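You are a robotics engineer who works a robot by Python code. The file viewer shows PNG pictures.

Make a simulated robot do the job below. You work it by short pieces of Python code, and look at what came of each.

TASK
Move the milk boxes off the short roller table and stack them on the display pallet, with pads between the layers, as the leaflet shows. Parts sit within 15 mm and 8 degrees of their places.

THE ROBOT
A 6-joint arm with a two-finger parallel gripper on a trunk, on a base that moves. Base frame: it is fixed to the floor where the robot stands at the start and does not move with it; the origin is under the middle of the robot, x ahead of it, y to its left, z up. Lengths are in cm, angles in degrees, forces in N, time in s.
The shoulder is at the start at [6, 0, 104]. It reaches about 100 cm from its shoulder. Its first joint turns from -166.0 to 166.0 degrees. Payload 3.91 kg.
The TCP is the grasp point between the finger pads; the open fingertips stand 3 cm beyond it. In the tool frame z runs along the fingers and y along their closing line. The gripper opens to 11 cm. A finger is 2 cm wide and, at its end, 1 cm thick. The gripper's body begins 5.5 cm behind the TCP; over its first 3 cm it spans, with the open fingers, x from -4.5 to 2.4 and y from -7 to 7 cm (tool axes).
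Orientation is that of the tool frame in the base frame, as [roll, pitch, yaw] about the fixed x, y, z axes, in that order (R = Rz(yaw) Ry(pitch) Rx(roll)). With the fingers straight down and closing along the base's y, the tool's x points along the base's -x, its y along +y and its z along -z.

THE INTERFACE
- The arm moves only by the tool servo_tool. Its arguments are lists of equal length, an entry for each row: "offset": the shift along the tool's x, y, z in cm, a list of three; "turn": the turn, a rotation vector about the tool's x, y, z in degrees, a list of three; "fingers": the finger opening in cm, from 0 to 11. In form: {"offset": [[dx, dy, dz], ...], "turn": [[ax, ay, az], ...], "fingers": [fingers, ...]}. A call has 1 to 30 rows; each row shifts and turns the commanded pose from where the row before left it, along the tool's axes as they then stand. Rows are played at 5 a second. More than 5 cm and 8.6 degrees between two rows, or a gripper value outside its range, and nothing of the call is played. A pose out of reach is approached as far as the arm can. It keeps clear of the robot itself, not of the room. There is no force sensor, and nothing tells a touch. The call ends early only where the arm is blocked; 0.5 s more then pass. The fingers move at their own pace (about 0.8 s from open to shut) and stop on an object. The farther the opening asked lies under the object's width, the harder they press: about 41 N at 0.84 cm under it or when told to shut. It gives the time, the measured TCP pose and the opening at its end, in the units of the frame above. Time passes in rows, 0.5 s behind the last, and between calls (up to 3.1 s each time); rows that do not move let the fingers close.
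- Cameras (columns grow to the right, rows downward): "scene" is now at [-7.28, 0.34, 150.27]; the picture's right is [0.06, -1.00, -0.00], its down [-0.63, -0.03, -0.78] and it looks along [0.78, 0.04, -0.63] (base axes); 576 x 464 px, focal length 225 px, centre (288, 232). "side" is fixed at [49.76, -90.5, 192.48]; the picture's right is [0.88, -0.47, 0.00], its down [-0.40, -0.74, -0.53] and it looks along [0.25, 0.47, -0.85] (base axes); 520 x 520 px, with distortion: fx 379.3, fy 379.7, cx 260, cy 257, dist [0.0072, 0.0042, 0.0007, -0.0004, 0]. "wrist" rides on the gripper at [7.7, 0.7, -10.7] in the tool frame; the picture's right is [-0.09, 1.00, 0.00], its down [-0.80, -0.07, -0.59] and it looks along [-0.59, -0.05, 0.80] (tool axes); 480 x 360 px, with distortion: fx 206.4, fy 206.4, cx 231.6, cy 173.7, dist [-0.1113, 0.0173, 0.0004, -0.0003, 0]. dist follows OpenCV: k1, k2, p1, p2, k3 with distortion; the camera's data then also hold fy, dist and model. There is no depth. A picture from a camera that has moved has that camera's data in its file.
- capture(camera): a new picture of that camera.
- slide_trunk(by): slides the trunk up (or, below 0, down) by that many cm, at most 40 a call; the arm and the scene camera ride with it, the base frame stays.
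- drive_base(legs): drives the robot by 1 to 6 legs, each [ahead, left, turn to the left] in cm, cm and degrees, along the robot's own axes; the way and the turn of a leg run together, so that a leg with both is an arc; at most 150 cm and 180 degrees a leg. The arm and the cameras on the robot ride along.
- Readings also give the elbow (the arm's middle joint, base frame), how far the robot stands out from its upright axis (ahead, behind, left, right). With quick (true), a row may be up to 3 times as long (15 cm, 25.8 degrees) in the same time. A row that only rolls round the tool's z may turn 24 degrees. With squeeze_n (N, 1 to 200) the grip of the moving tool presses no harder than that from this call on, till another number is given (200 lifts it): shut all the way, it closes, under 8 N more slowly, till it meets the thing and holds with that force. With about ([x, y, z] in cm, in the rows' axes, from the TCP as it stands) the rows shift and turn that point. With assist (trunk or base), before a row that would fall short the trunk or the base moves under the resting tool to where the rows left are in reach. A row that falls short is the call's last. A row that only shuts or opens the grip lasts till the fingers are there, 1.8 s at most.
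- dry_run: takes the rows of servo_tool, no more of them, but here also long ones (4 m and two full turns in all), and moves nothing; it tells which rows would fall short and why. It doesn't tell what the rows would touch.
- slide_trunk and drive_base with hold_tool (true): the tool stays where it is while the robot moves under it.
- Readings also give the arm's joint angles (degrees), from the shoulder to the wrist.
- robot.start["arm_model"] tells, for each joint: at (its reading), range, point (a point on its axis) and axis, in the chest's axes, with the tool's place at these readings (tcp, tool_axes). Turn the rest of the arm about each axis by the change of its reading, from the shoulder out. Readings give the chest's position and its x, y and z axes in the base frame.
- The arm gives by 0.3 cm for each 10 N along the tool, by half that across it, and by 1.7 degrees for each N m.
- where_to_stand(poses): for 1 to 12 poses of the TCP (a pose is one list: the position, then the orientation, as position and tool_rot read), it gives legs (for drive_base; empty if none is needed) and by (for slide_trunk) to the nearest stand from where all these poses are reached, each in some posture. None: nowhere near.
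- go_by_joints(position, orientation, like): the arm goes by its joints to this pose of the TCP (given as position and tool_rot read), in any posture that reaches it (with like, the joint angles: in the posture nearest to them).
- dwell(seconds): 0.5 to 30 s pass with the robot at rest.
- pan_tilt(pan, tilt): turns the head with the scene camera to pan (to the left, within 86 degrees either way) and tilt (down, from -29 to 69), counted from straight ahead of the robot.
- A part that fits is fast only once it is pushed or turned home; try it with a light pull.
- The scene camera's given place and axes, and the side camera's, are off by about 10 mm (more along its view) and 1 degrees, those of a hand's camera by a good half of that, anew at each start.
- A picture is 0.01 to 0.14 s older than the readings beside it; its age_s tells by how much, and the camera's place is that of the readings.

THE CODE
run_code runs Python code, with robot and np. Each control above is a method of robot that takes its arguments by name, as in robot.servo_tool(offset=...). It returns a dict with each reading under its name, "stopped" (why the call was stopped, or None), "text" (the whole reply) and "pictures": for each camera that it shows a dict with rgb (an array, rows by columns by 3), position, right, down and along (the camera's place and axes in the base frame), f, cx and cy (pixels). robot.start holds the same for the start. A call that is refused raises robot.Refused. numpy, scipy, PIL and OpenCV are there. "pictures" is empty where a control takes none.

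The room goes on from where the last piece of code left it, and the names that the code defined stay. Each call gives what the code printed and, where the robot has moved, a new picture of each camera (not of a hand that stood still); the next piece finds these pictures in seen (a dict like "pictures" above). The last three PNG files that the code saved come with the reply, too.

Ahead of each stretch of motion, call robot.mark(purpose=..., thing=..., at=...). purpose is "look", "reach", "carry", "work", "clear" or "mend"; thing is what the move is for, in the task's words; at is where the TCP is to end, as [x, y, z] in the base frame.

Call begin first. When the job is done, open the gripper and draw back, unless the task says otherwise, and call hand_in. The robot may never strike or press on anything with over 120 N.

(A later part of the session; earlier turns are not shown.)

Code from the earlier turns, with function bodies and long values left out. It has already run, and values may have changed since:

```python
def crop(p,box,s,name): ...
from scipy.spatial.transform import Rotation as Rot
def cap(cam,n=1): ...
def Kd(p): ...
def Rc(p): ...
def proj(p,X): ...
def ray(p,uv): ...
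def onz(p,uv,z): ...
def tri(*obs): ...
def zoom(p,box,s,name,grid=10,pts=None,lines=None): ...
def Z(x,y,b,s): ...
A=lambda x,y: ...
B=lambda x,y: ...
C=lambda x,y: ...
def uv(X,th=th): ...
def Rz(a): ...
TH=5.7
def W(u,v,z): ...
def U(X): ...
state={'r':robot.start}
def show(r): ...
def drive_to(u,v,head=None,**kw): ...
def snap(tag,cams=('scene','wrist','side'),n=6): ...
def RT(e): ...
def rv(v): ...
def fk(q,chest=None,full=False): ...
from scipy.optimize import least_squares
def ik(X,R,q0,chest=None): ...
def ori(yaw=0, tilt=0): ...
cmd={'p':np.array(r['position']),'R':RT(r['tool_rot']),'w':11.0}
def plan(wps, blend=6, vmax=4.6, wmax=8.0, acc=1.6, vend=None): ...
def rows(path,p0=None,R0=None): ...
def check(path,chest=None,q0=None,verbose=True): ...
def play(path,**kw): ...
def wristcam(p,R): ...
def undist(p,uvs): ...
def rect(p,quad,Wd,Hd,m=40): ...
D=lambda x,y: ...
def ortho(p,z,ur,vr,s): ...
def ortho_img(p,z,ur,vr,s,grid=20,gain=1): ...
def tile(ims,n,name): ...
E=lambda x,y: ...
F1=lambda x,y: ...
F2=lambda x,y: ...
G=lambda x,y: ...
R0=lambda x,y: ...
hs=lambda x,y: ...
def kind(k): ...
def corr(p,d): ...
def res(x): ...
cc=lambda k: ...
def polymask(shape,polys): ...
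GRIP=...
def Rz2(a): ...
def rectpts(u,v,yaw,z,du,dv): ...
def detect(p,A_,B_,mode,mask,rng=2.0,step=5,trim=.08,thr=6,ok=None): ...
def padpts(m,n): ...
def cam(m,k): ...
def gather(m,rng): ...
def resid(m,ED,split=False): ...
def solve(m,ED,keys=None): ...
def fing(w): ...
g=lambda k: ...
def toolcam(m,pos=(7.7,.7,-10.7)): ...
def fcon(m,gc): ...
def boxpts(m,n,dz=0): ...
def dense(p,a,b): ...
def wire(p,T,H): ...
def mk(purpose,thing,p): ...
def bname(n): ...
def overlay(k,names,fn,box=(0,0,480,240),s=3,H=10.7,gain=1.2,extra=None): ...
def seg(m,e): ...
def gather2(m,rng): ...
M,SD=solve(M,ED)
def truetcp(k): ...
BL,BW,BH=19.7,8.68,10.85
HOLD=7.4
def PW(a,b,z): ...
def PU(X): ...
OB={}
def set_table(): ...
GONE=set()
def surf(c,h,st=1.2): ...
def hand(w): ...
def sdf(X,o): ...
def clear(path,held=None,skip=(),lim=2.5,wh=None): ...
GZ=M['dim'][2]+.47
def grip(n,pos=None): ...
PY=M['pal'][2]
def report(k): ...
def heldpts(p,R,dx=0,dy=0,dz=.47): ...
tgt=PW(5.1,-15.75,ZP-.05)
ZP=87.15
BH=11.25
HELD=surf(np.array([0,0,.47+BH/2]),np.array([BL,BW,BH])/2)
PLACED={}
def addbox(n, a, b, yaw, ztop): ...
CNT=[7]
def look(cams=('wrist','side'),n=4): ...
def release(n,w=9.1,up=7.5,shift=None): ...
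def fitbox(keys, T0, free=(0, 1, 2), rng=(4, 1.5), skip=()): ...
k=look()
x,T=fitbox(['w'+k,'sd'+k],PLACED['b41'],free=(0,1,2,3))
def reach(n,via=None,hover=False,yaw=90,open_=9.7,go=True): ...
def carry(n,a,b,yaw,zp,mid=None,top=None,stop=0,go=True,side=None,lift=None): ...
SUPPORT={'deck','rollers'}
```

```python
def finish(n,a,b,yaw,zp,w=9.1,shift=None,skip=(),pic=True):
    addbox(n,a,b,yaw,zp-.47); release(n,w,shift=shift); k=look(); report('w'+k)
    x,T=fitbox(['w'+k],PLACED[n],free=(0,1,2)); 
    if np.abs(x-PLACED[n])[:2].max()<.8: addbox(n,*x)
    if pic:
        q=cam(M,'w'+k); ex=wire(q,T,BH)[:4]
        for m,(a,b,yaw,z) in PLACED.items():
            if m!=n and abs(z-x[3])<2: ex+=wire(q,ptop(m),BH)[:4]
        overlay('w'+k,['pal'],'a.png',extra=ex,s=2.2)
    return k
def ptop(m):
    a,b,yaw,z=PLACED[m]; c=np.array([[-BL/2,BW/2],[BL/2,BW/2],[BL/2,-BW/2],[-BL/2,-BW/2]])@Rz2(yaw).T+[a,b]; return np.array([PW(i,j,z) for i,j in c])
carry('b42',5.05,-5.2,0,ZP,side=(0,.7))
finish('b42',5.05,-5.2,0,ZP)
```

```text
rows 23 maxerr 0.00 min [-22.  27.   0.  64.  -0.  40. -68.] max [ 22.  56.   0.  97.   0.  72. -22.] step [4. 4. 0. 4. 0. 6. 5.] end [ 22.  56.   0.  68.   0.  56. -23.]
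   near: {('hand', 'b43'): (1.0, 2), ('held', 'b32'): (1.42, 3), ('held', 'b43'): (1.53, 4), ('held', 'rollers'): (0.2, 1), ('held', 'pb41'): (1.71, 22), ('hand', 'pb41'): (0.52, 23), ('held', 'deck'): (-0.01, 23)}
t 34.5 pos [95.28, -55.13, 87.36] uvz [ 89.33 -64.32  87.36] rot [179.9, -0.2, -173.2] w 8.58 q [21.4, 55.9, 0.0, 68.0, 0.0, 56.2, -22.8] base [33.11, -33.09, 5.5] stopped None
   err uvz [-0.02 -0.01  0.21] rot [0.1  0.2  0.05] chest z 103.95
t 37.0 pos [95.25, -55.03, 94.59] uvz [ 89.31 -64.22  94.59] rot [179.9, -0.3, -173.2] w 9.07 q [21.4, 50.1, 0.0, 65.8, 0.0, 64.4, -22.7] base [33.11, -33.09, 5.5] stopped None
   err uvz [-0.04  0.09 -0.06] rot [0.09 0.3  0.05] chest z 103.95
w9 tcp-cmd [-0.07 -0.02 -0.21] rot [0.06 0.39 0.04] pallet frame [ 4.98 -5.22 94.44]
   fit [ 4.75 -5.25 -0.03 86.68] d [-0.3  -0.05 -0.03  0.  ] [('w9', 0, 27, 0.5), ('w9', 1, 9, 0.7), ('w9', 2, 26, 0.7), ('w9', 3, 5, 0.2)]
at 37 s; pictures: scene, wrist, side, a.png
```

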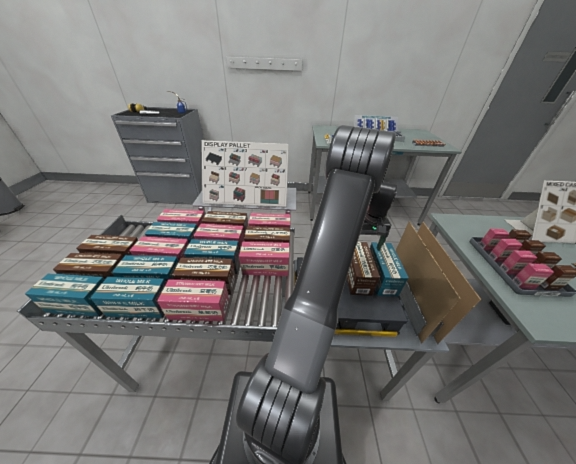

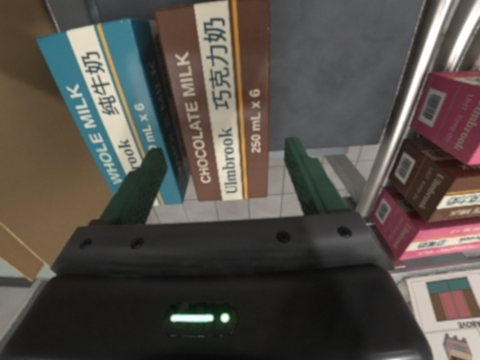

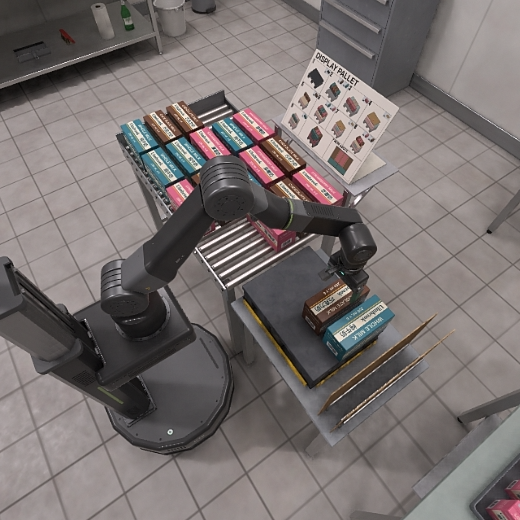

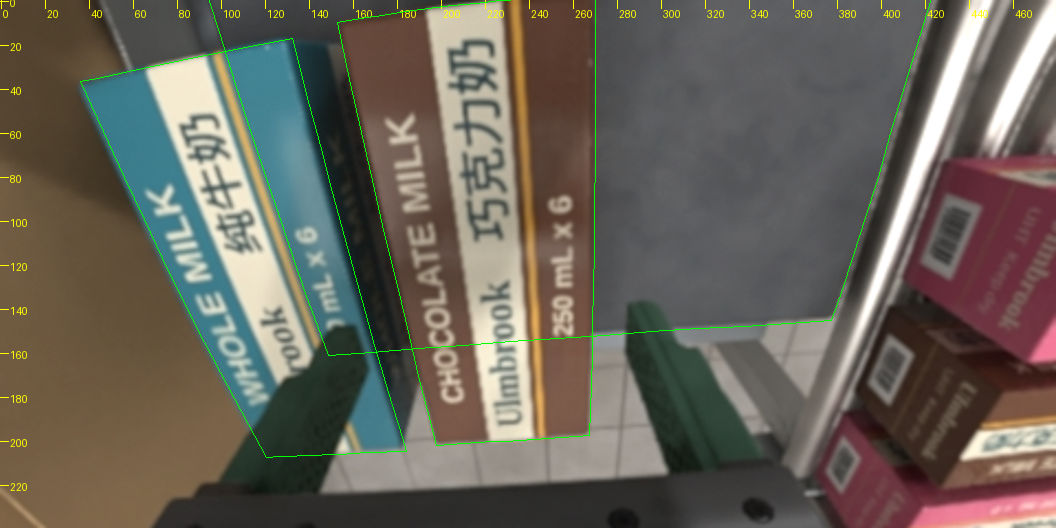

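```python
def tabfit(n,k,others=(),pic=True):
    ex=[]
    for m in (n,)+tuple(others):
        u,v,yw=M[m]; a,b,z=PU(W(u,v,M['dim'][2]))
        print(m,end=''); x,T=fitbox(['w'+k],np.array([a,b,90+yw-PY,z]),free=(0,1,2),rng=(3,1.5))
        c=U(PW(x[0],x[1],0)); new=np.array([c[0],c[1],x[2]-90+PY])
        if np.abs(new-M[m])[:2].max()<.6 and abs(new[2]-yw)<2.5: M[m]=new
        else: print('   (kept the old place)')
        ex+=wire(cam(M,'w'+k),T,BH)[:4]
    set_table()
    if pic: overlay('w'+k,[],'a.png',extra=ex,s=2.2)
def grip(n,yaw=90,open_=9.7):
    u,v,yw=M[n]; R=ori(yaw+yw); mk('reach',bname(n),W(u,v,GZ))
    path=plan([(W(u,v,GZ+4.6),R,open_,2.2),(W(u,v,GZ),R,open_,2.0)],blend=1); c=clear(path); assert all(d[0]>.25 for d in c.values())
    r=play(path+[(path[-1][0],R,HOLD)]); GONE.add(n); set_table(); assert 8.3<r['width']<8.9
reach('b32',hover=True,via=[(W(84,-30,97),ori(50),9.7)]); k=look(); report('w'+k); tabfit('b32',k,('b31','b33'))
```

```text
rows 16 maxerr 0.00 min [-43.  36.   0.  66.  -0.  55. -49.] max [ 21.  50.   0.  89.   0.  64. -23.] step [5. 3. 0. 4. 0. 2. 3.] end [-43.  44.   0.  79.  -0.  57. -49.]
   near: {}
t 40.7 pos [79.37, 3.98, 94.08] uvz [79.37 -3.92 94.08] rot [179.8, -0.3, -81.7] w 9.71 q [-43.6, 43.9, 0.0, 79.1, -0.1, 57.2, -49.1] base [33.11, -33.09, 5.5] stopped None
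   err uvz [-0.15  0.24  0.08] rot [-0.31  0.19  0.09] chest z 103.94
w10 tcp-cmd [-0.05  0.17  0.04] rot [-0.18  0.14 -0.03] pallet frame [-3.73 55.28 94.03]
b32   fit [-3.65 55.13 91.03 86.93] d [ 0.03  0.02 -0.43  0.  ] [('w10', 0, 26, 0.3), ('w10', 1, 10, 0.1), ('w10', 2, 27, 0.2), ('w10', 3, 4, 0.0)]
b31   fit [-14.46  55.22  90.72  86.93] d [-0.09  0.03 -0.35  0.  ] [('w10', 0, 27, 0.1), ('w10', 1, 1, -0.0), ('w10', 2, 20, 0.2)]
b33   fit [ 7.2  54.97 90.67 86.93] d [ 0.14 -0.13 -0.37  0.  ] [('w10', 0, 22, -0.1), ('w10', 1, 3, -0.8), ('w10', 2, 25, -0.0), ('w10', 3, 14, -0.2)]
at 41 s; pictures: scene, wrist, side, a.png
```

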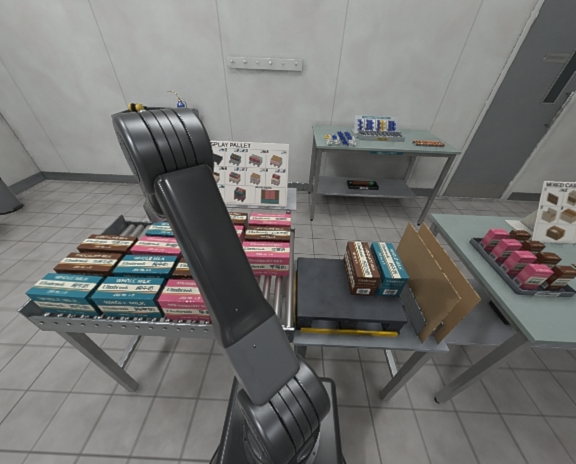

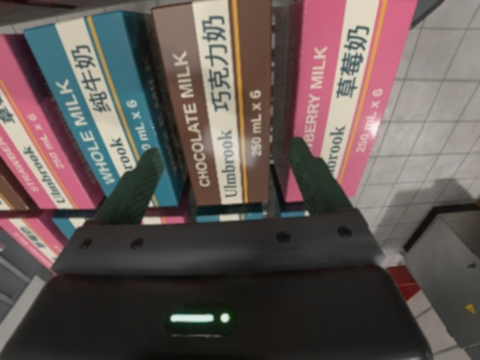

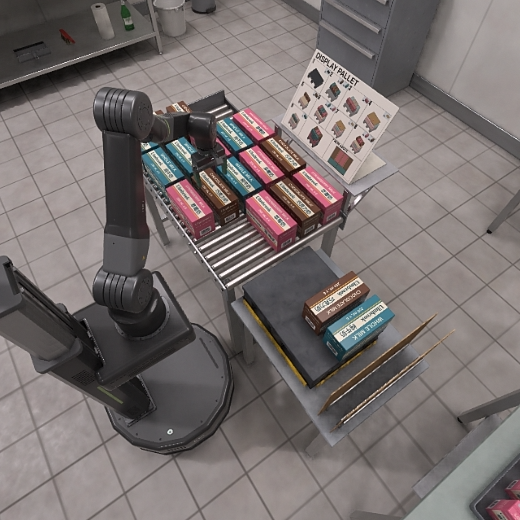

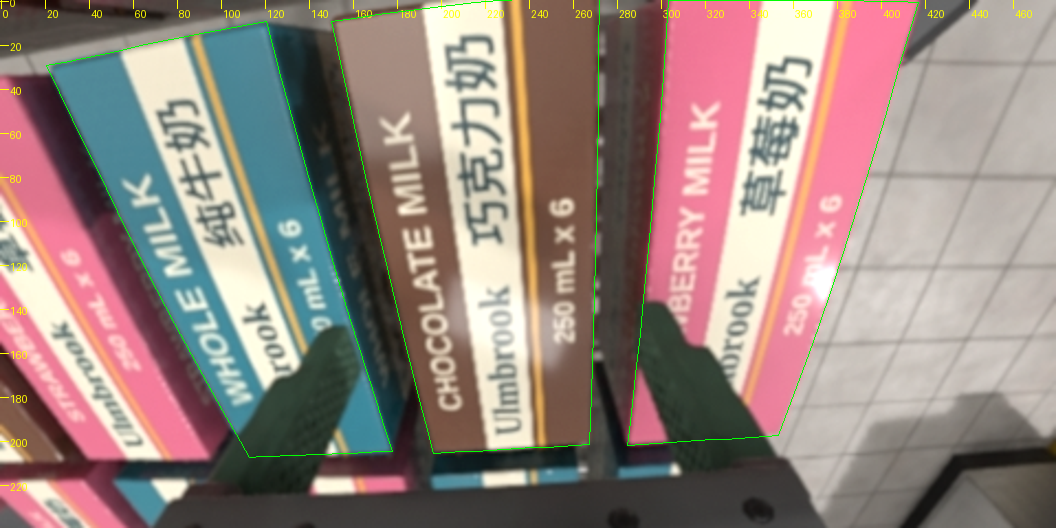

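```python
grip('b32')
carry('b32',5.1,5.25,0,ZP,side=(0,.7))
finish('b32',5.1,5.25,0,ZP)
```

```text
near: {('hand', 'b31'): (0.47, 5), ('hand', 'b32'): (0.51, 5), ('hand', 'b33'): (0.47, 5)}
t 42.8 pos [79.45, 3.83, 87.52] uvz [79.44 -4.08 87.52] rot [179.8, 0.1, -82.2] w 8.59 q [-43.4, 49.9, 0.0, 80.9, 0.4, 49.2, -49.1] base [33.12, -33.09, 5.5] stopped None
   err uvz [-0.11  0.06  0.12] rot [0.09 0.2  0.01] chest z 103.94
rows 23 maxerr 0.00 min [-43.  31.   0.  72.   0.  49. -49.] max [ 12.  52.   0.  84.   0.  68. -12.] step [5. 4. 0. 3. 0. 6. 3.] end [ 12.  52.   0.  77.   0.  51. -13.]
   near: {('hand', 'b31'): (1.12, 1), ('hand', 'b33'): (1.17, 1), ('held', 'b21'): (2.46, 3), ('held', 'b22'): (1.57, 3), ('held', 'b31'): (2.08, 3), ('held', 'b33'): (2.11, 1), ('held', 'b43'): (2.34, 4), ('held', 'rollers'): (0.21, 1), ('held', 'pb42'): (1.82, 23), ('hand', 'pb42'): (0.54, 23), ('held', 'deck'): (-0.01, 23)}
t 47.7 pos [94.01, -44.75, 87.28] uvz [ 89.1  -53.87  87.28] rot [179.8, 0.0, -173.3] w 8.59 q [11.5, 51.8, 0.0, 77.2, 0.2, 51.1, -12.8] base [33.11, -33.09, 5.5] stopped None
   err uvz [-0.12 -0.01  0.13] rot [ 0.2   0.   -0.05] chest z 103.94
t 49.5 pos [94.1, -44.71, 94.61] uvz [ 89.19 -53.83  94.61] rot [179.8, -0.1, -173.3] w 9.09 q [11.5, 45.3, 0.0, 74.9, 0.2, 60.0, -12.8] base [33.11, -33.09, 5.5] stopped None
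   err uvz [-0.02  0.02 -0.04] rot [ 0.2   0.1  -0.05] chest z 103.83
w11 tcp-cmd [-0.15  0.04 -0.05] rot [ 0.15  0.23 -0.17] pallet frame [ 4.95  5.29 94.6 ]
   fit [ 4.88  5.31 -0.03 86.68] d [-0.22  0.06 -0.03  0.  ] [('w11', 0, 26, 0.2), ('w11', 1, 9, 1.1), ('w11', 2, 26, 0.3), ('w11', 3, 3, 0.2)]
at 50 s; pictures: scene, wrist, side, a.png
```

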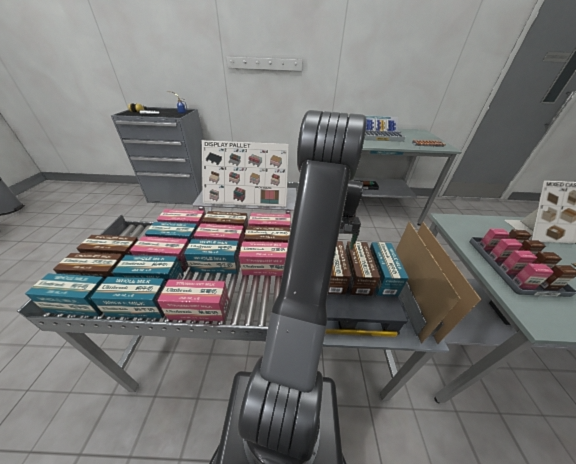

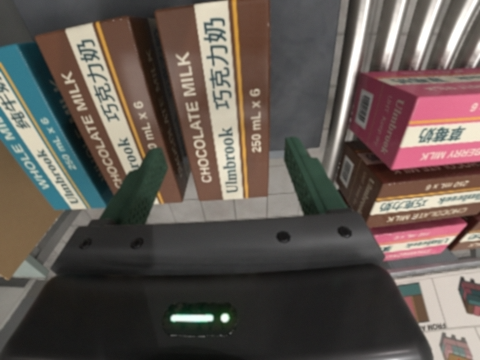

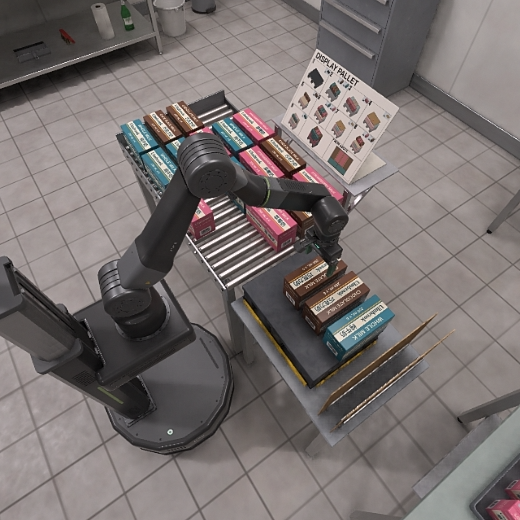

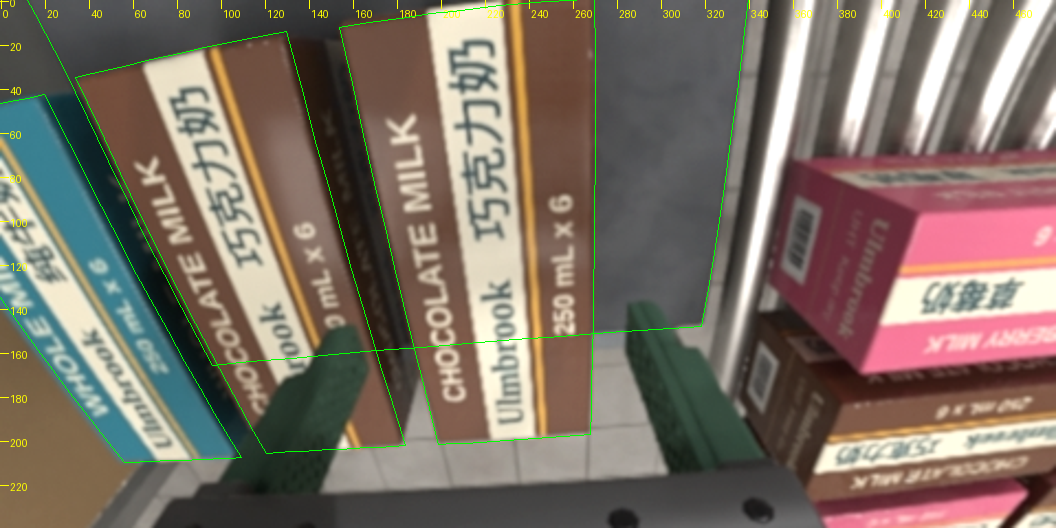

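```python
reach('b33')
carry('b33',5.1,15.75,0,ZP,side=(0,.5))
finish('b33',5.1,15.75,0,ZP)
```

```text
rows 18 maxerr 0.00 min [-36.  42.   0.  59.  -0.  58. -55.] max [ 12.  59.   0.  79.   0.  69. -13.] step [5. 2. 0. 4. 0. 3. 4.] end [-36.  59.   0.  62.  -0.  60. -55.]
   near: {('hand', 'b33'): (0.51, 18), ('hand', 'b34'): (0.27, 18)}
t 54.8 pos [90.22, 5.03, 87.45] uvz [90.27 -3.96 87.45] rot [179.7, -0.1, -82.7] w 8.56 q [-36.7, 58.9, 0.0, 61.3, 0.2, 60.1, -55.1] base [33.11, -33.1, 5.5] stopped None
   err uvz [-0.13  0.15  0.05] rot [-0.11  0.3  -0.13] chest z 103.9
rows 23 maxerr 0.00 min [-37.  36.   0.  57.   0.  48. -56.] max [ 1. 59.  0. 82.  0. 76. -2.] step [4. 3. 0. 3. 0. 5. 5.] end [ 1. 50.  0. 82.  0. 48. -2.]
   near: {('hand', 'b34'): (0.82, 1), ('held', 'b23'): (1.67, 3), ('held', 'b34'): (1.48, 1), ('held', 'b43'): (1.3, 4), ('held', 'b44'): (2.09, 4), ('held', 'rollers'): (0.21, 1), ('held', 'pb32'): (1.76, 23), ('hand', 'pb32'): (0.51, 23), ('held', 'deck'): (-0.01, 23), ('hand', 'b43'): (2.26, 23)}
t 60.0 pos [92.92, -34.14, 87.26] uvz [ 89.07 -43.2   87.26] rot [179.9, 0.0, -173.3] w 8.56 q [0.5, 49.5, 0.0, 82.4, 0.2, 48.0, -1.8] base [33.11, -33.09, 5.5] stopped None
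   err uvz [0.05 0.16 0.11] rot [ 0.1   0.   -0.05] chest z 104.01
t 61.7 pos [92.73, -34.26, 94.64] uvz [ 88.87 -43.3   94.64] rot [179.9, -0.1, -173.3] w 9.09 q [0.5, 42.7, 0.0, 80.2, 0.1, 57.1, -1.7] base [33.11, -33.09, 5.5] stopped None
   err uvz [-0.15  0.06 -0.01] rot [ 0.1   0.1  -0.05] chest z 103.9
w12 tcp-cmd [-0.19  0.15 -0.13] rot [ 0.06 -0.   -0.09] pallet frame [ 4.92 15.91 94.52]
   fit [ 4.84 15.92 -0.02 86.68] d [-0.26  0.17 -0.02  0.  ] [('w12', 0, 26, 0.1), ('w12', 1, 9, -0.1), ('w12', 2, 26, 0.0), ('w12', 3, 7, -0.0)]
at 62 s; pictures: scene, wrist, side, a.png
```

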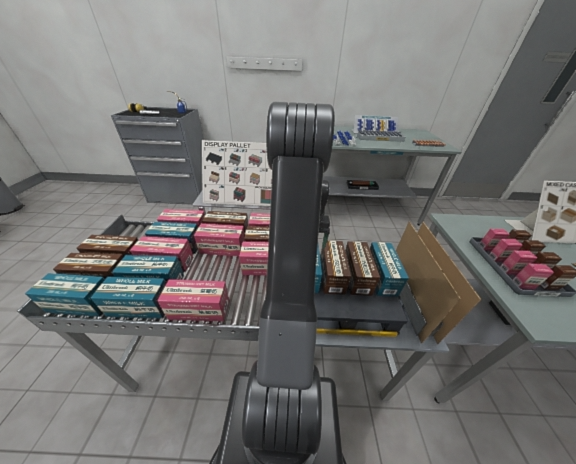

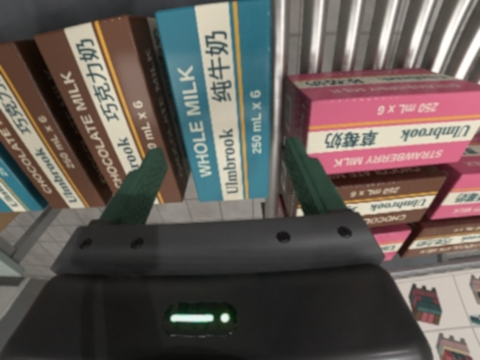

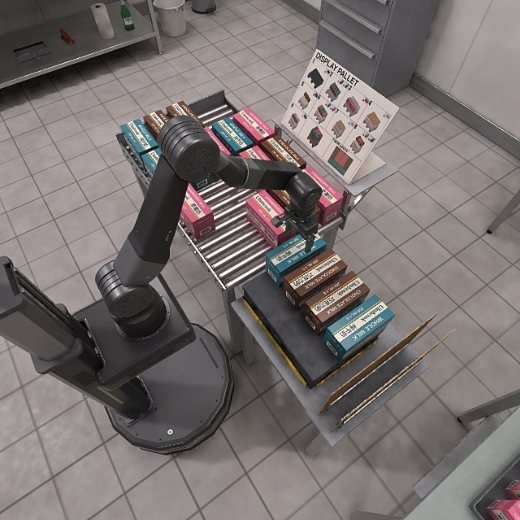

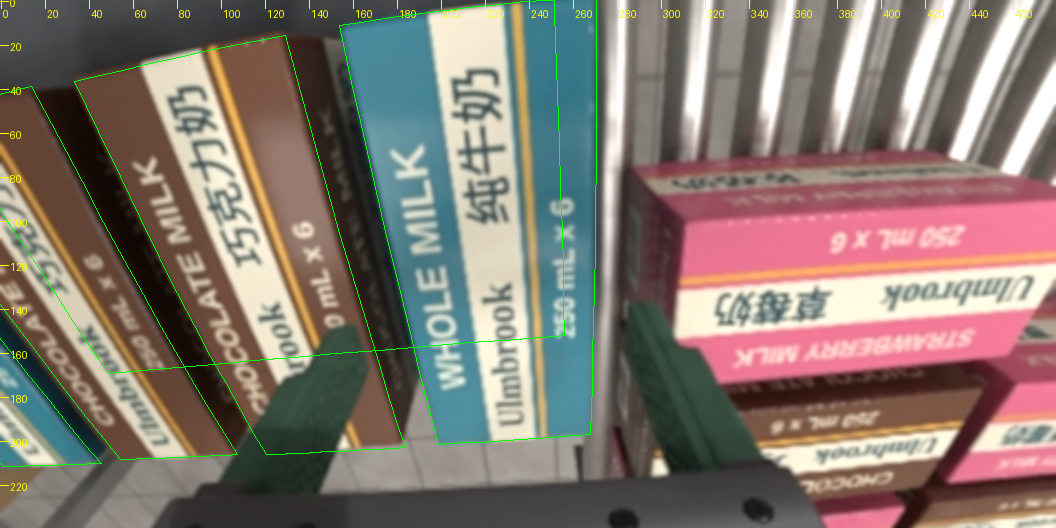

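```python
reach('b43')
carry('b43',-10.6,-10.15,90,ZP,side=(-1.2,0))
finish('b43',-10.6,-10.15,90,ZP,w=9.0)
```

```text
rows 18 maxerr 0.00 min [-18.  42.   0.  75.   0.  51. -75.] max [ 0. 52.  0. 80.  0. 62. -2.] step [2. 2. 0. 1. 0. 3. 6.] end [-18.  52.   0.  78.   0.  51. -75.]
   near: {('hand', 'b43'): (0.51, 18), ('hand', 'b44'): (0.36, 17)}
t 66.4 pos [92.62, -15.99, 87.42] uvz [ 90.57 -25.11  87.42] rot [179.7, -0.2, -81.6] w 8.6 q [-18.4, 51.6, 0.0, 77.5, -0.2, 51.1, -74.4] base [33.11, -33.09, 5.5] stopped None
   err uvz [-0.08  0.13  0.02] rot [-0.21  0.29  0.11] chest z 103.85
rows 22 maxerr 0.00 min [ -18.   29.    0.   73.   -0.   45. -126.] max [ 35.  52.   0.  88.   0.  68. -74.] step [6. 4. 0. 4. 0. 5. 5.] end [  34.   47.    0.   88.    0.   45. -125.]
   near: {('hand', 'b44'): (0.91, 1), ('held', 'b44'): (1.86, 1), ('held', 'rollers'): (0.22, 1), ('held', 'pb42'): (1.16, 22), ('hand', 'pb42'): (0.16, 22), ('held', 'pb41'): (1.39, 21), ('hand', 'pb41'): (0.47, 22), ('held', 'pb32'): (1.81, 21), ('held', 'deck'): (-0.01, 22)}
t 71.1 pos [80.27, -61.82, 87.05] uvz [ 73.73 -69.49  87.05] rot [179.8, -0.1, -83.2] w 8.6 q [33.6, 47.0, 0.0, 88.5, -0.3, 44.4, -124.8] base [33.12, -33.09, 5.5] stopped None
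   err uvz [-0.07  0.06 -0.1 ] rot [-0.1   0.2   0.05] chest z 103.81
t 73.6 pos [80.19, -61.87, 94.55] uvz [ 73.65 -69.53  94.55] rot [179.7, 0.0, -83.2] w 9.01 q [33.7, 39.5, 0.0, 86.2, -0.2, 54.3, -124.9] base [33.11, -33.09, 5.5] stopped None
   err uvz [-0.15  0.01 -0.1 ] rot [-0.01  0.3   0.05] chest z 103.95
w13 tcp-cmd [-0.01  0.13 -0.14] rot [-0.    0.06 -0.05] pallet frame [-10.6  -10.02  94.51]
   fit [-10.52 -10.43  89.77  86.68] d [ 0.08 -0.28 -0.23  0.  ] [('w13', 0, 27, -0.0), ('w13', 1, 9, 0.2), ('w13', 2, 26, -0.0), ('w13', 3, 2, 3.0)]
at 74 s; pictures: scene, wrist, side, a.png
```

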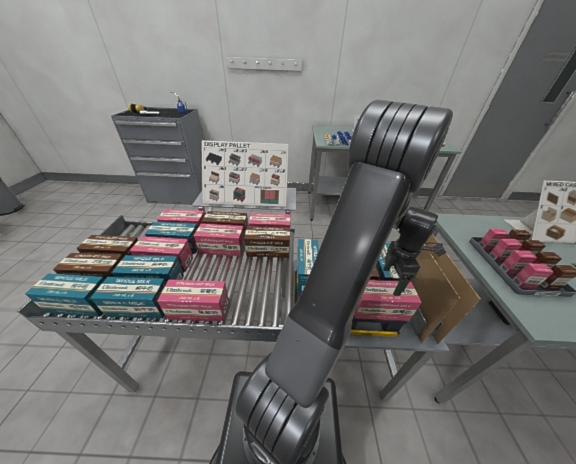

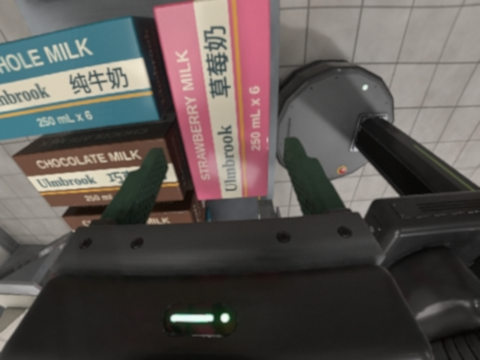

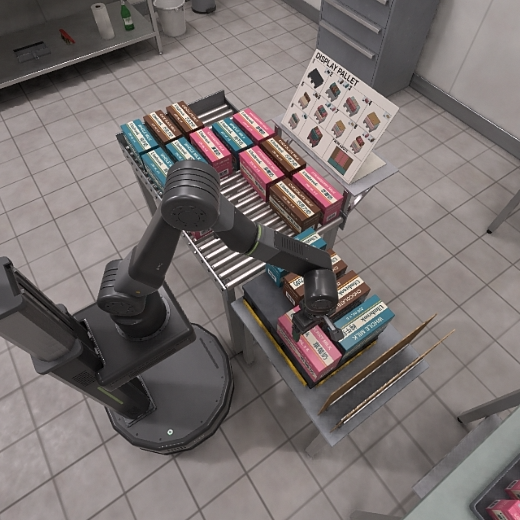

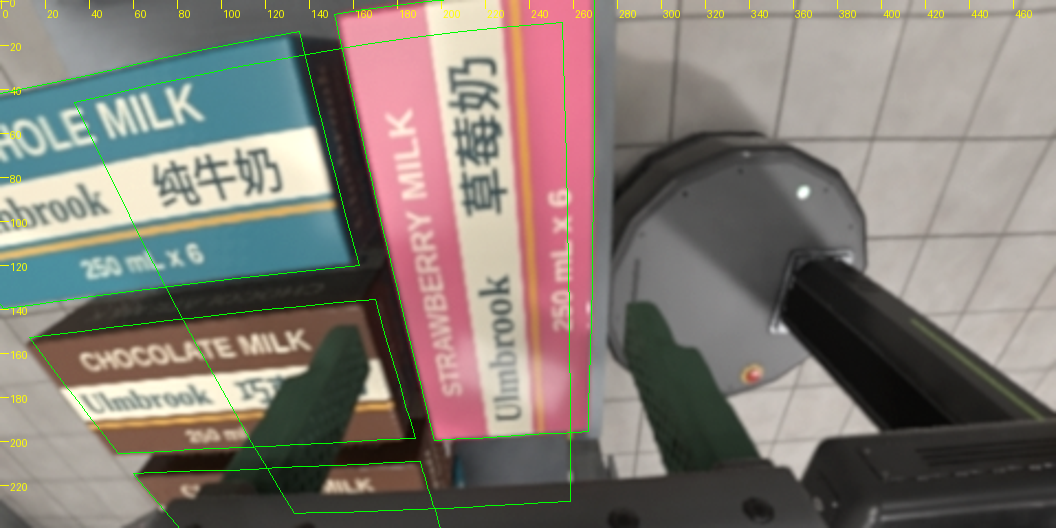

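```python
reach('b31')
carry('b31',-10.6,10.2,90,ZP-.08,side=(-1.2,.9))
finish('b31',-10.6,10.05,90,ZP,w=9.0)
```

```text
rows 21 maxerr 0.00 min [ -53.   23.    0.   86.   -0.   40. -125.] max [ 34.  43.   0. 111.   0.  54. -39.] step [7. 3. 0. 5. 0. 4. 7.] end [-53.  43.   0.  97.  -0.  40. -39.]
   near: {('hand', 'b31'): (0.51, 21)}
t 78.9 pos [68.62, 2.96, 87.45] uvz [68.57 -3.87 87.45] rot [179.7, 0.0, -82.4] w 8.57 q [-52.7, 43.3, 0.0, 96.1, 0.4, 40.7, -39.7] base [33.12, -33.09, 5.5] stopped None
   err uvz [-0.16  0.38  0.05] rot [-0.01  0.3   0.12] chest z 103.94
rows 22 maxerr 0.00 min [ -53.   15.    0.   92.    0.   34. -101.] max [ 10.  43.   0. 108.   0.  61. -40.] step [7. 4. 0. 4. 0. 6. 7.] end [  10.   39.    0.  107.    0.   34. -101.]
   near: {('held', 'b21'): (1.49, 1), ('held', 'rollers'): (0.18, 1), ('held', 'pb33'): (1.25, 22), ('held', 'pb43'): (0.91, 21), ('held', 'pb32'): (1.29, 21), ('hand', 'pb32'): (0.29, 21), ('hand', 'pb33'): (0.46, 22), ('held', 'deck'): (-0.09, 22), ('held', 'pb42'): (1.71, 21)}
t 83.9 pos [77.84, -41.58, 87.29] uvz [ 73.33 -49.11  87.29] rot [179.9, 0.2, -83.3] w 8.57 q [9.4, 38.9, 0.0, 107.3, 0.1, 33.8, -100.8] base [33.11, -33.09, 5.5] stopped None
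   err uvz [-0.1   0.09  0.22] rot [ 0.2   0.1  -0.05] chest z 103.93
t 85.8 pos [77.87, -41.61, 94.51] uvz [ 73.35 -49.14  94.51] rot [179.9, 0.2, -83.3] w 8.98 q [9.4, 29.3, 0.0, 104.8, 0.1, 45.9, -100.7] base [33.11, -33.09, 5.5] stopped None
   err uvz [-0.08  0.06 -0.06] rot [ 0.2   0.1  -0.05] chest z 103.97
w14 tcp-cmd [0.01 0.16 0.07] rot [0.27 0.01 0.  ] pallet frame [-10.59  10.36  94.64]
   fit [-10.56  10.07  90.17  86.68] d [0.04 0.02 0.17 0.  ] [('w14', 0, 27, -0.2), ('w14', 1, 9, 0.0), ('w14', 2, 26, -0.2)]
at 86 s; pictures: scene, wrist, side, a.png
```

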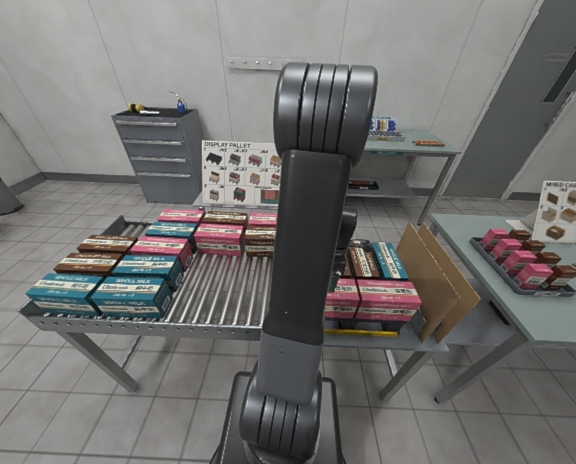

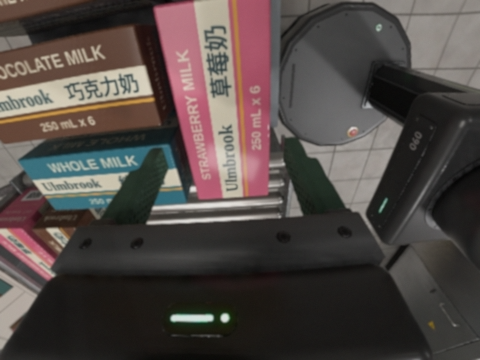

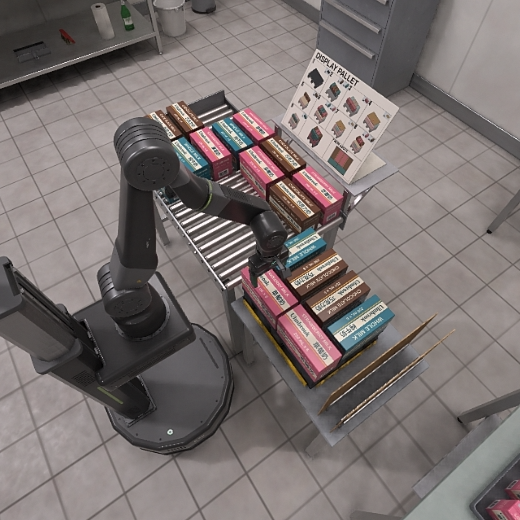

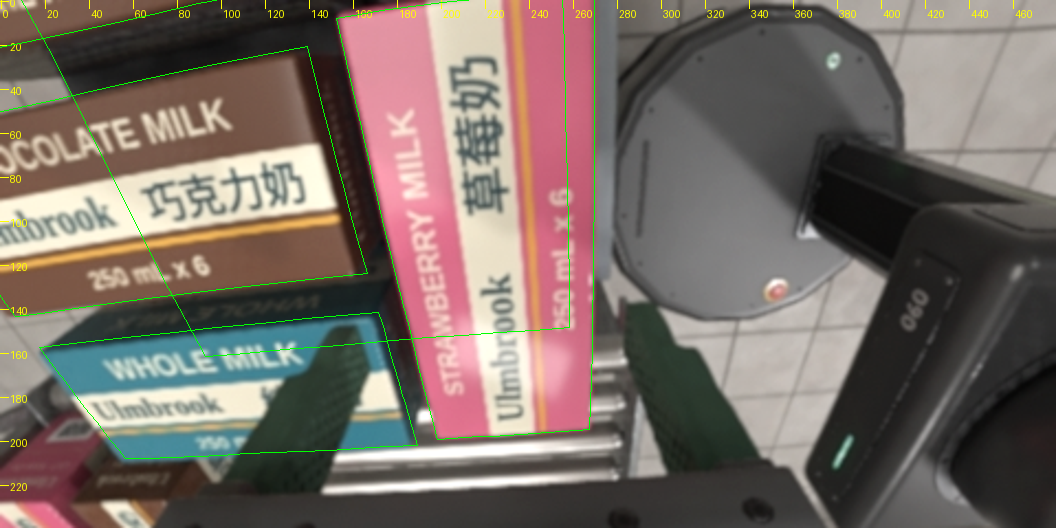

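```python
for n,ks in (('b32',['w14']),('b33',['w14']),('b42',['w13']),('b41',['w13']),('b41',['sd14']),('b42',['sd14']),('b43',['sd14']),('b32',['sd14'])):
    print(n,ks,end=''); fitbox(ks,PLACED[n],free=(0,1,2),rng=(7,2) if ks[0][0]=='w' else (1.5,1.5))
tile([ortho_img(cam(M,k),86.68,(62,106),(-84,-34),14,grid=5,gain=1.2) for k in ('w13','w14','w12','sd14')],2,'a.png')
```

```text
b32 ['w14']   fit [ 5.35  5.36 -0.1  86.68] d [ 0.47  0.05 -0.07  0.  ] [('w14', 0, 21, -0.3), ('w14', 2, 18, -0.1), ('w14', 3, 14, 0.0)]
b33 ['w14']   fit [ 5.18 16.16  0.22 86.68] d [0.34 0.24 0.24 0.  ] [('w14', 0, 6, -0.6), ('w14', 1, 8, -1.2), ('w14', 2, 17, -0.2), ('w14', 3, 8, -0.2)]
b42 ['w13']   fit [ 5.39 -5.01  0.63 86.68] d [0.64 0.24 0.66 0.  ] [('w13', 0, 7, -0.0), ('w13', 1, 9, -0.1), ('w13', 2, 21, -0.0), ('w13', 3, 8, -0.1)]
b41 ['w13']   fit [  5.31 -15.66  -0.2   86.68] d [0.3  0.01 0.23 0.  ] [('w13', 0, 22, 0.1), ('w13', 2, 18, 0.0), ('w13', 3, 15, -0.1)]
b41 ['sd14']   fit [  5.11 -15.79   0.15  86.68] d [ 0.1  -0.12  0.58  0.  ] [('sd14', 0, 8, 0.5), ('sd14', 1, 4, 0.3), ('sd14', 2, 8, 0.4), ('sd14', 3, 4, 0.2)]
b42 ['sd14']   fit [ 5.17 -5.28  0.43 86.68] d [ 0.42 -0.03  0.46  0.  ] [('sd14', 0, 8, 0.5), ('sd14', 1, 4, 0.2), ('sd14', 2, 8, 0.4), ('sd14', 3, 4, 0.2)]
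b43 ['sd14']   fit [-10.64 -10.61  90.01  86.68] d [-0.12 -0.19  0.24  0.  ] [('sd14', 0, 9, 0.3), ('sd14', 1, 4, 0.4), ('sd14', 2, 9, 0.3), ('sd14', 3, 4, 0.3)]
b32 ['sd14']   fit [ 5.15  5.26  0.17 86.68] d [ 0.26 -0.05  0.2   0.  ] [('sd14', 0, 7, 0.0), ('sd14', 1, 3, 0.2), ('sd14', 2, 8, -0.0), ('sd14', 3, 3, 0.1)]
at 86 s; pictures: a.png
```

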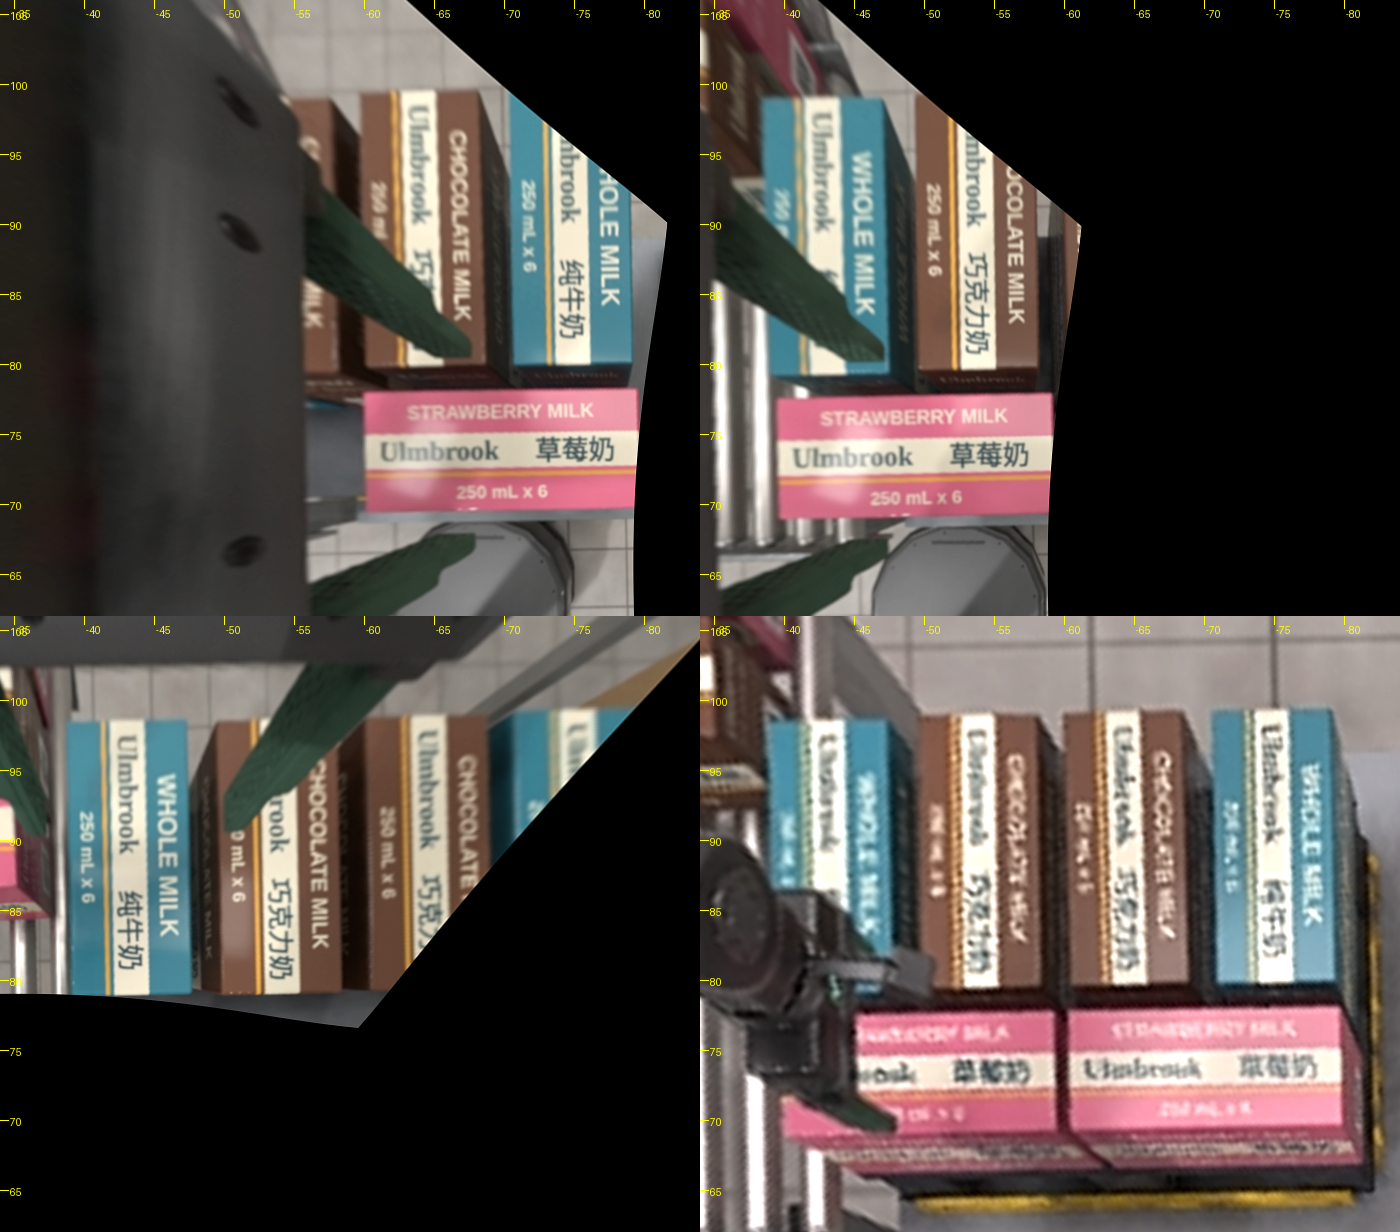

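```python
for n in('b41','b42','b32'):
    print(n,end=''); fitbox(['sd12'],PLACED[n],free=(0,1,2),rng=(1.5,1.5))
for n,x in (('b41',(5.1,-15.7,0)),('b42',(5.2,-5.2,.4)),('b32',(5.2,5.3,0)),('b33',(5.0,15.95,0)),('b43',(-10.58,-10.5,90)),('b31',(-10.58,10.05,90))): addbox(n,*x,86.68)
def flat(up=1,pitch=0,yaw=0):
    # fingers point along the pallet's depth; tool y up (1) or down (-1)
    z=np.array([1.,0,0]); y=np.array([0,0,float(up)]); R=np.c_[np.cross(y,z),y,z]
    return Rz(TH+PY+yaw)@rv([0,pitch,0])@R
PD=2.2 # grip depth
PADP=surf(np.array([0,0,3-PD+14.3]),np.array([19.5,.2,14.3]),1.5)
def selfd(Q,path,held=None,chest=None):
    # least distance of hand and load from the mounting plate, the column and the arm's links
    cp=np.array(state['r']['chest position']); CA=np.array(state['r']['chest axes']).T
    if chest is not None: cp,CA=chest
    plate=(cp+CA@[-1,0,-23.5],CA,np.array([19,14.5,6])); col=(cp+CA@[-16,0,0],CA,np.array([8,9,60])); out={}
    def sd(X,a,b):
        t=np.clip((X-a)@(b-a)/((b-a)@(b-a)),0,1); return np.linalg.norm(X-a-np.outer(t,b-a),axis=1).min()
    for i,(q,(p,R,w)) in enumerate(zip(Q[1:],path)):
        _,_,pts=fk(q,chest,True)
        for nm,P_ in(('hand',hand(w)),('held',held)):
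            if P_ is None: continue
            X=p+P_@R.T
            ds={'plate':sdf(X,plate).min(),'col':sdf(X,col).min(),'j1':sd(X,pts[0],pts[1])-8.5,'upper':sd(X,pts[1],pts[3])-7}
            if nm=='held': ds['fore']=sd(X,pts[3],pts[5])-6
            for k,d in ds.items():
                if d<min(10,out.get((nm,k),(99,))[0]): out[(nm,k)]=(round(float(d),1),i)
    print('   self:',out)
sv=dict(cmd); q_now=state['r']['joint angles']
u,v,yw,_=M['padA']; ztop=M['pad'][1]+M['pad'][2]; zg=ztop+3-PD
for up in (1,-1):
    cmd.update(p=W(u,v,zg),R=ori(yw),w=0); qg,e=ik(cmd['p'],cmd['R'],[45,60,0,40,0,70,-45]); print(qg,e)
    R1=flat(up,4); dr=Rot.from_matrix(R1@cmd['R'].T).as_rotvec(); Rm=lambda f:Rot.from_rotvec(dr*f).as_matrix()@ori(yw)
    path=plan([(W(u,v,zg+13),ori(yw),0,3),(W(u-8,v+3,zg+24),Rm(.15),0),(W(70,-68,112),Rm(.7),0),(PW(-18.3,0,97),R1,0),(PW(-18.3,0,89),R1,0,2)],blend=[2,6,6,4])
    Q,e=check(path,q0=qg); print(Q[::3].round()); clear(path,PADP,skip=('padA',),lim=4); selfd(Q,path,PADP)
cmd.update(sv)
```

```text
b41   fit [  5.11 -15.79   0.09  86.68] d [ 0.1  -0.13  0.51  0.  ] [('sd12', 0, 8, 0.5), ('sd12', 1, 4, 0.2), ('sd12', 2, 8, 0.4), ('sd12', 3, 4, 0.2)]
b42   fit [ 4.87 -5.34 -0.07 86.68] d [ 0.12 -0.09 -0.04  0.  ] [('sd12', 0, 8, 0.4), ('sd12', 1, 4, 0.2), ('sd12', 2, 8, 0.3), ('sd12', 3, 4, 0.2)]
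b32   fit [ 4.82  5.31  0.37 86.68] d [-0.06  0.    0.4   0.  ] [('sd12', 0, 7, 0.0), ('sd12', 1, 3, 0.1), ('sd12', 2, 8, 0.0), ('sd12', 3, 3, 0.1)]
[ 39.83  63.97   0.    36.92   0.07  79.1  -41.12] 5.344131315757335e-13
rows 26 maxerr 0.00 min [ 40.  24.   0.  26.   0.  70. -90.] max [ 72.  66.   0. 118. 106.  99. -28.] step [ 2.  8.  0.  7.  9.  4. 11.] end [ 72.  66.   0. 115. 106.  86. -90.]
[[ 40.  64.   0.  37.   0.  79. -41.]
 [ 40.  61.   0.  32.   0.  87. -41.]
 [ 41.  55.   0.  28.   4.  96. -40.]
 [ 48.  42.   0.  39.  19.  97. -33.]
 [ 54.  32.   0.  60.  37.  85. -28.]
 [ 60.  25.   0.  80.  57.  75. -31.]
 [ 66.  26.   0. 101.  81.  70. -46.]
 [ 72.  46.   0. 117. 103.  80. -75.]
 [ 72.  60.   0. 117. 106.  85. -87.]]
   near: {('held', 'rack'): (-0.88, 1), ('held', 'stand'): (0.55, 1), ('held', 'pb41'): (0.07, 26), ('held', 'pb43'): (-0.94, 8), ('held', 'pb42'): (0.07, 26), ('held', 'pb31'): (-0.3, 12), ('held', 'pb32'): (0.07, 26), ('held', 'pb33'): (0.07, 26), ('hand', 'pb43'): (1.17, 26), ('hand', 'pb31'): (1.17, 26)}
   self: {('hand', 'upper'): (7.3, 21), ('hand', 'plate'): (3.6, 25)}
[ 39.83  63.97   0.    36.92   0.07  79.1  -41.12] 5.344131315757335e-13
rows 26 maxerr 25.66 min [  40.    5.    0.   27.   -0.   29. -172.] max [ 56.  64.   0. 115.  79.  94. -41.] step [ 5.  7.  0.  9. 19. 10. 26.] end [  42.   13.    0.  113.   68.   29. -172.]
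[[  40.   64.    0.   37.    0.   79.  -41.]
 [  40.   61.    0.   32.    0.   87.  -41.]
 [  40.   53.    0.   33.   -0.   91.  -44.]
 [  42.   33.    0.   57.    2.   72.  -58.]
 [  43.   20.    0.   82.   12.   43.  -80.]
 [  49.   13.    0.   98.   52.   29. -134.]
 [  55.   11.    0.  106.   77.   39. -172.]
 [  47.    5.    0.  114.   71.   35. -172.]
 [  43.    9.    0.  115.   69.   30. -172.]]
   near: {('held', 'rack'): (-0.88, 1), ('held', 'stand'): (0.55, 1), ('held', 'padB'): (-0.2, 11), ('held', 'pb41'): (0.07, 26), ('held', 'pb42'): (0.07, 26), ('held', 'pb32'): (0.07, 26), ('held', 'pb33'): (0.07, 26), ('hand', 'pb43'): (1.17, 26), ('hand', 'pb31'): (1.17, 26), ('held', 'pb43'): (1.27, 26), ('held', 'pb31'): (1.27, 26)}
   self: {('hand', 'plate'): (3.6, 25)}
at 86 s; pictures: none, as the robot has not moved
```

```python
u,v,yw,_=M['padA']; R=ori(yw)
path=plan([(W(80,-70,103),ori(35),5.5),(W(u,v,zg+8.5),R,3.5),(W(u,v,zg+4),R,3.5,2.5),(W(u,v,zg),R,3.5,1.6)],blend=[6,3,1]); check(path); clear(path,lim=4)
mk('reach','pad',W(u,v,zg)); play(path); k=look(('wrist','side','scene')); report('w'+k)
q=cam(M,'w'+k); X=padpts(M,'padA'); XB=padpts(M,'padB')
overlay('w'+k,[],'a.png',extra=[proj(q,X[1]+np.outer(np.linspace(.25,.8,20),X[2]-X[1])),proj(q,XB[1]+np.outer(np.linspace(.25,.8,20),XB[2]-XB[1]))],box=(80,0,400,240),s=4)
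```

```text
rows 18 maxerr 0.00 min [   9.   29.    0.   32.    0.   46. -101.] max [ 40.  64.   0. 105.   0.  88. -41.] step [ 3.  5.  0. 10.  0.  5.  6.] end [ 40.  64.   0.  37.   0.  79. -41.]
   near: {('hand', 'padA'): (1.55, 18), ('hand', 'padB'): (2.49, 18)}
t 90.0 pos [94.2, -77.54, 94.98] uvz [ 86.03 -86.51  94.98] rot [179.8, 0.1, -173.2] w 3.48 q [39.7, 63.5, 0.0, 37.5, 0.2, 78.9, -41.0] base [33.11, -33.09, 5.5] stopped None
   err uvz [-0.13  0.16 -0.14] rot [ 0.2  -0.1   0.03] chest z 103.95
w15 tcp-cmd [-0.01  0.13 -0.13] rot [ 0.23 -0.16  0.03] pallet frame [  1.44 -27.38  94.99]
at 90 s; pictures: scene, wrist, side, a.png
```

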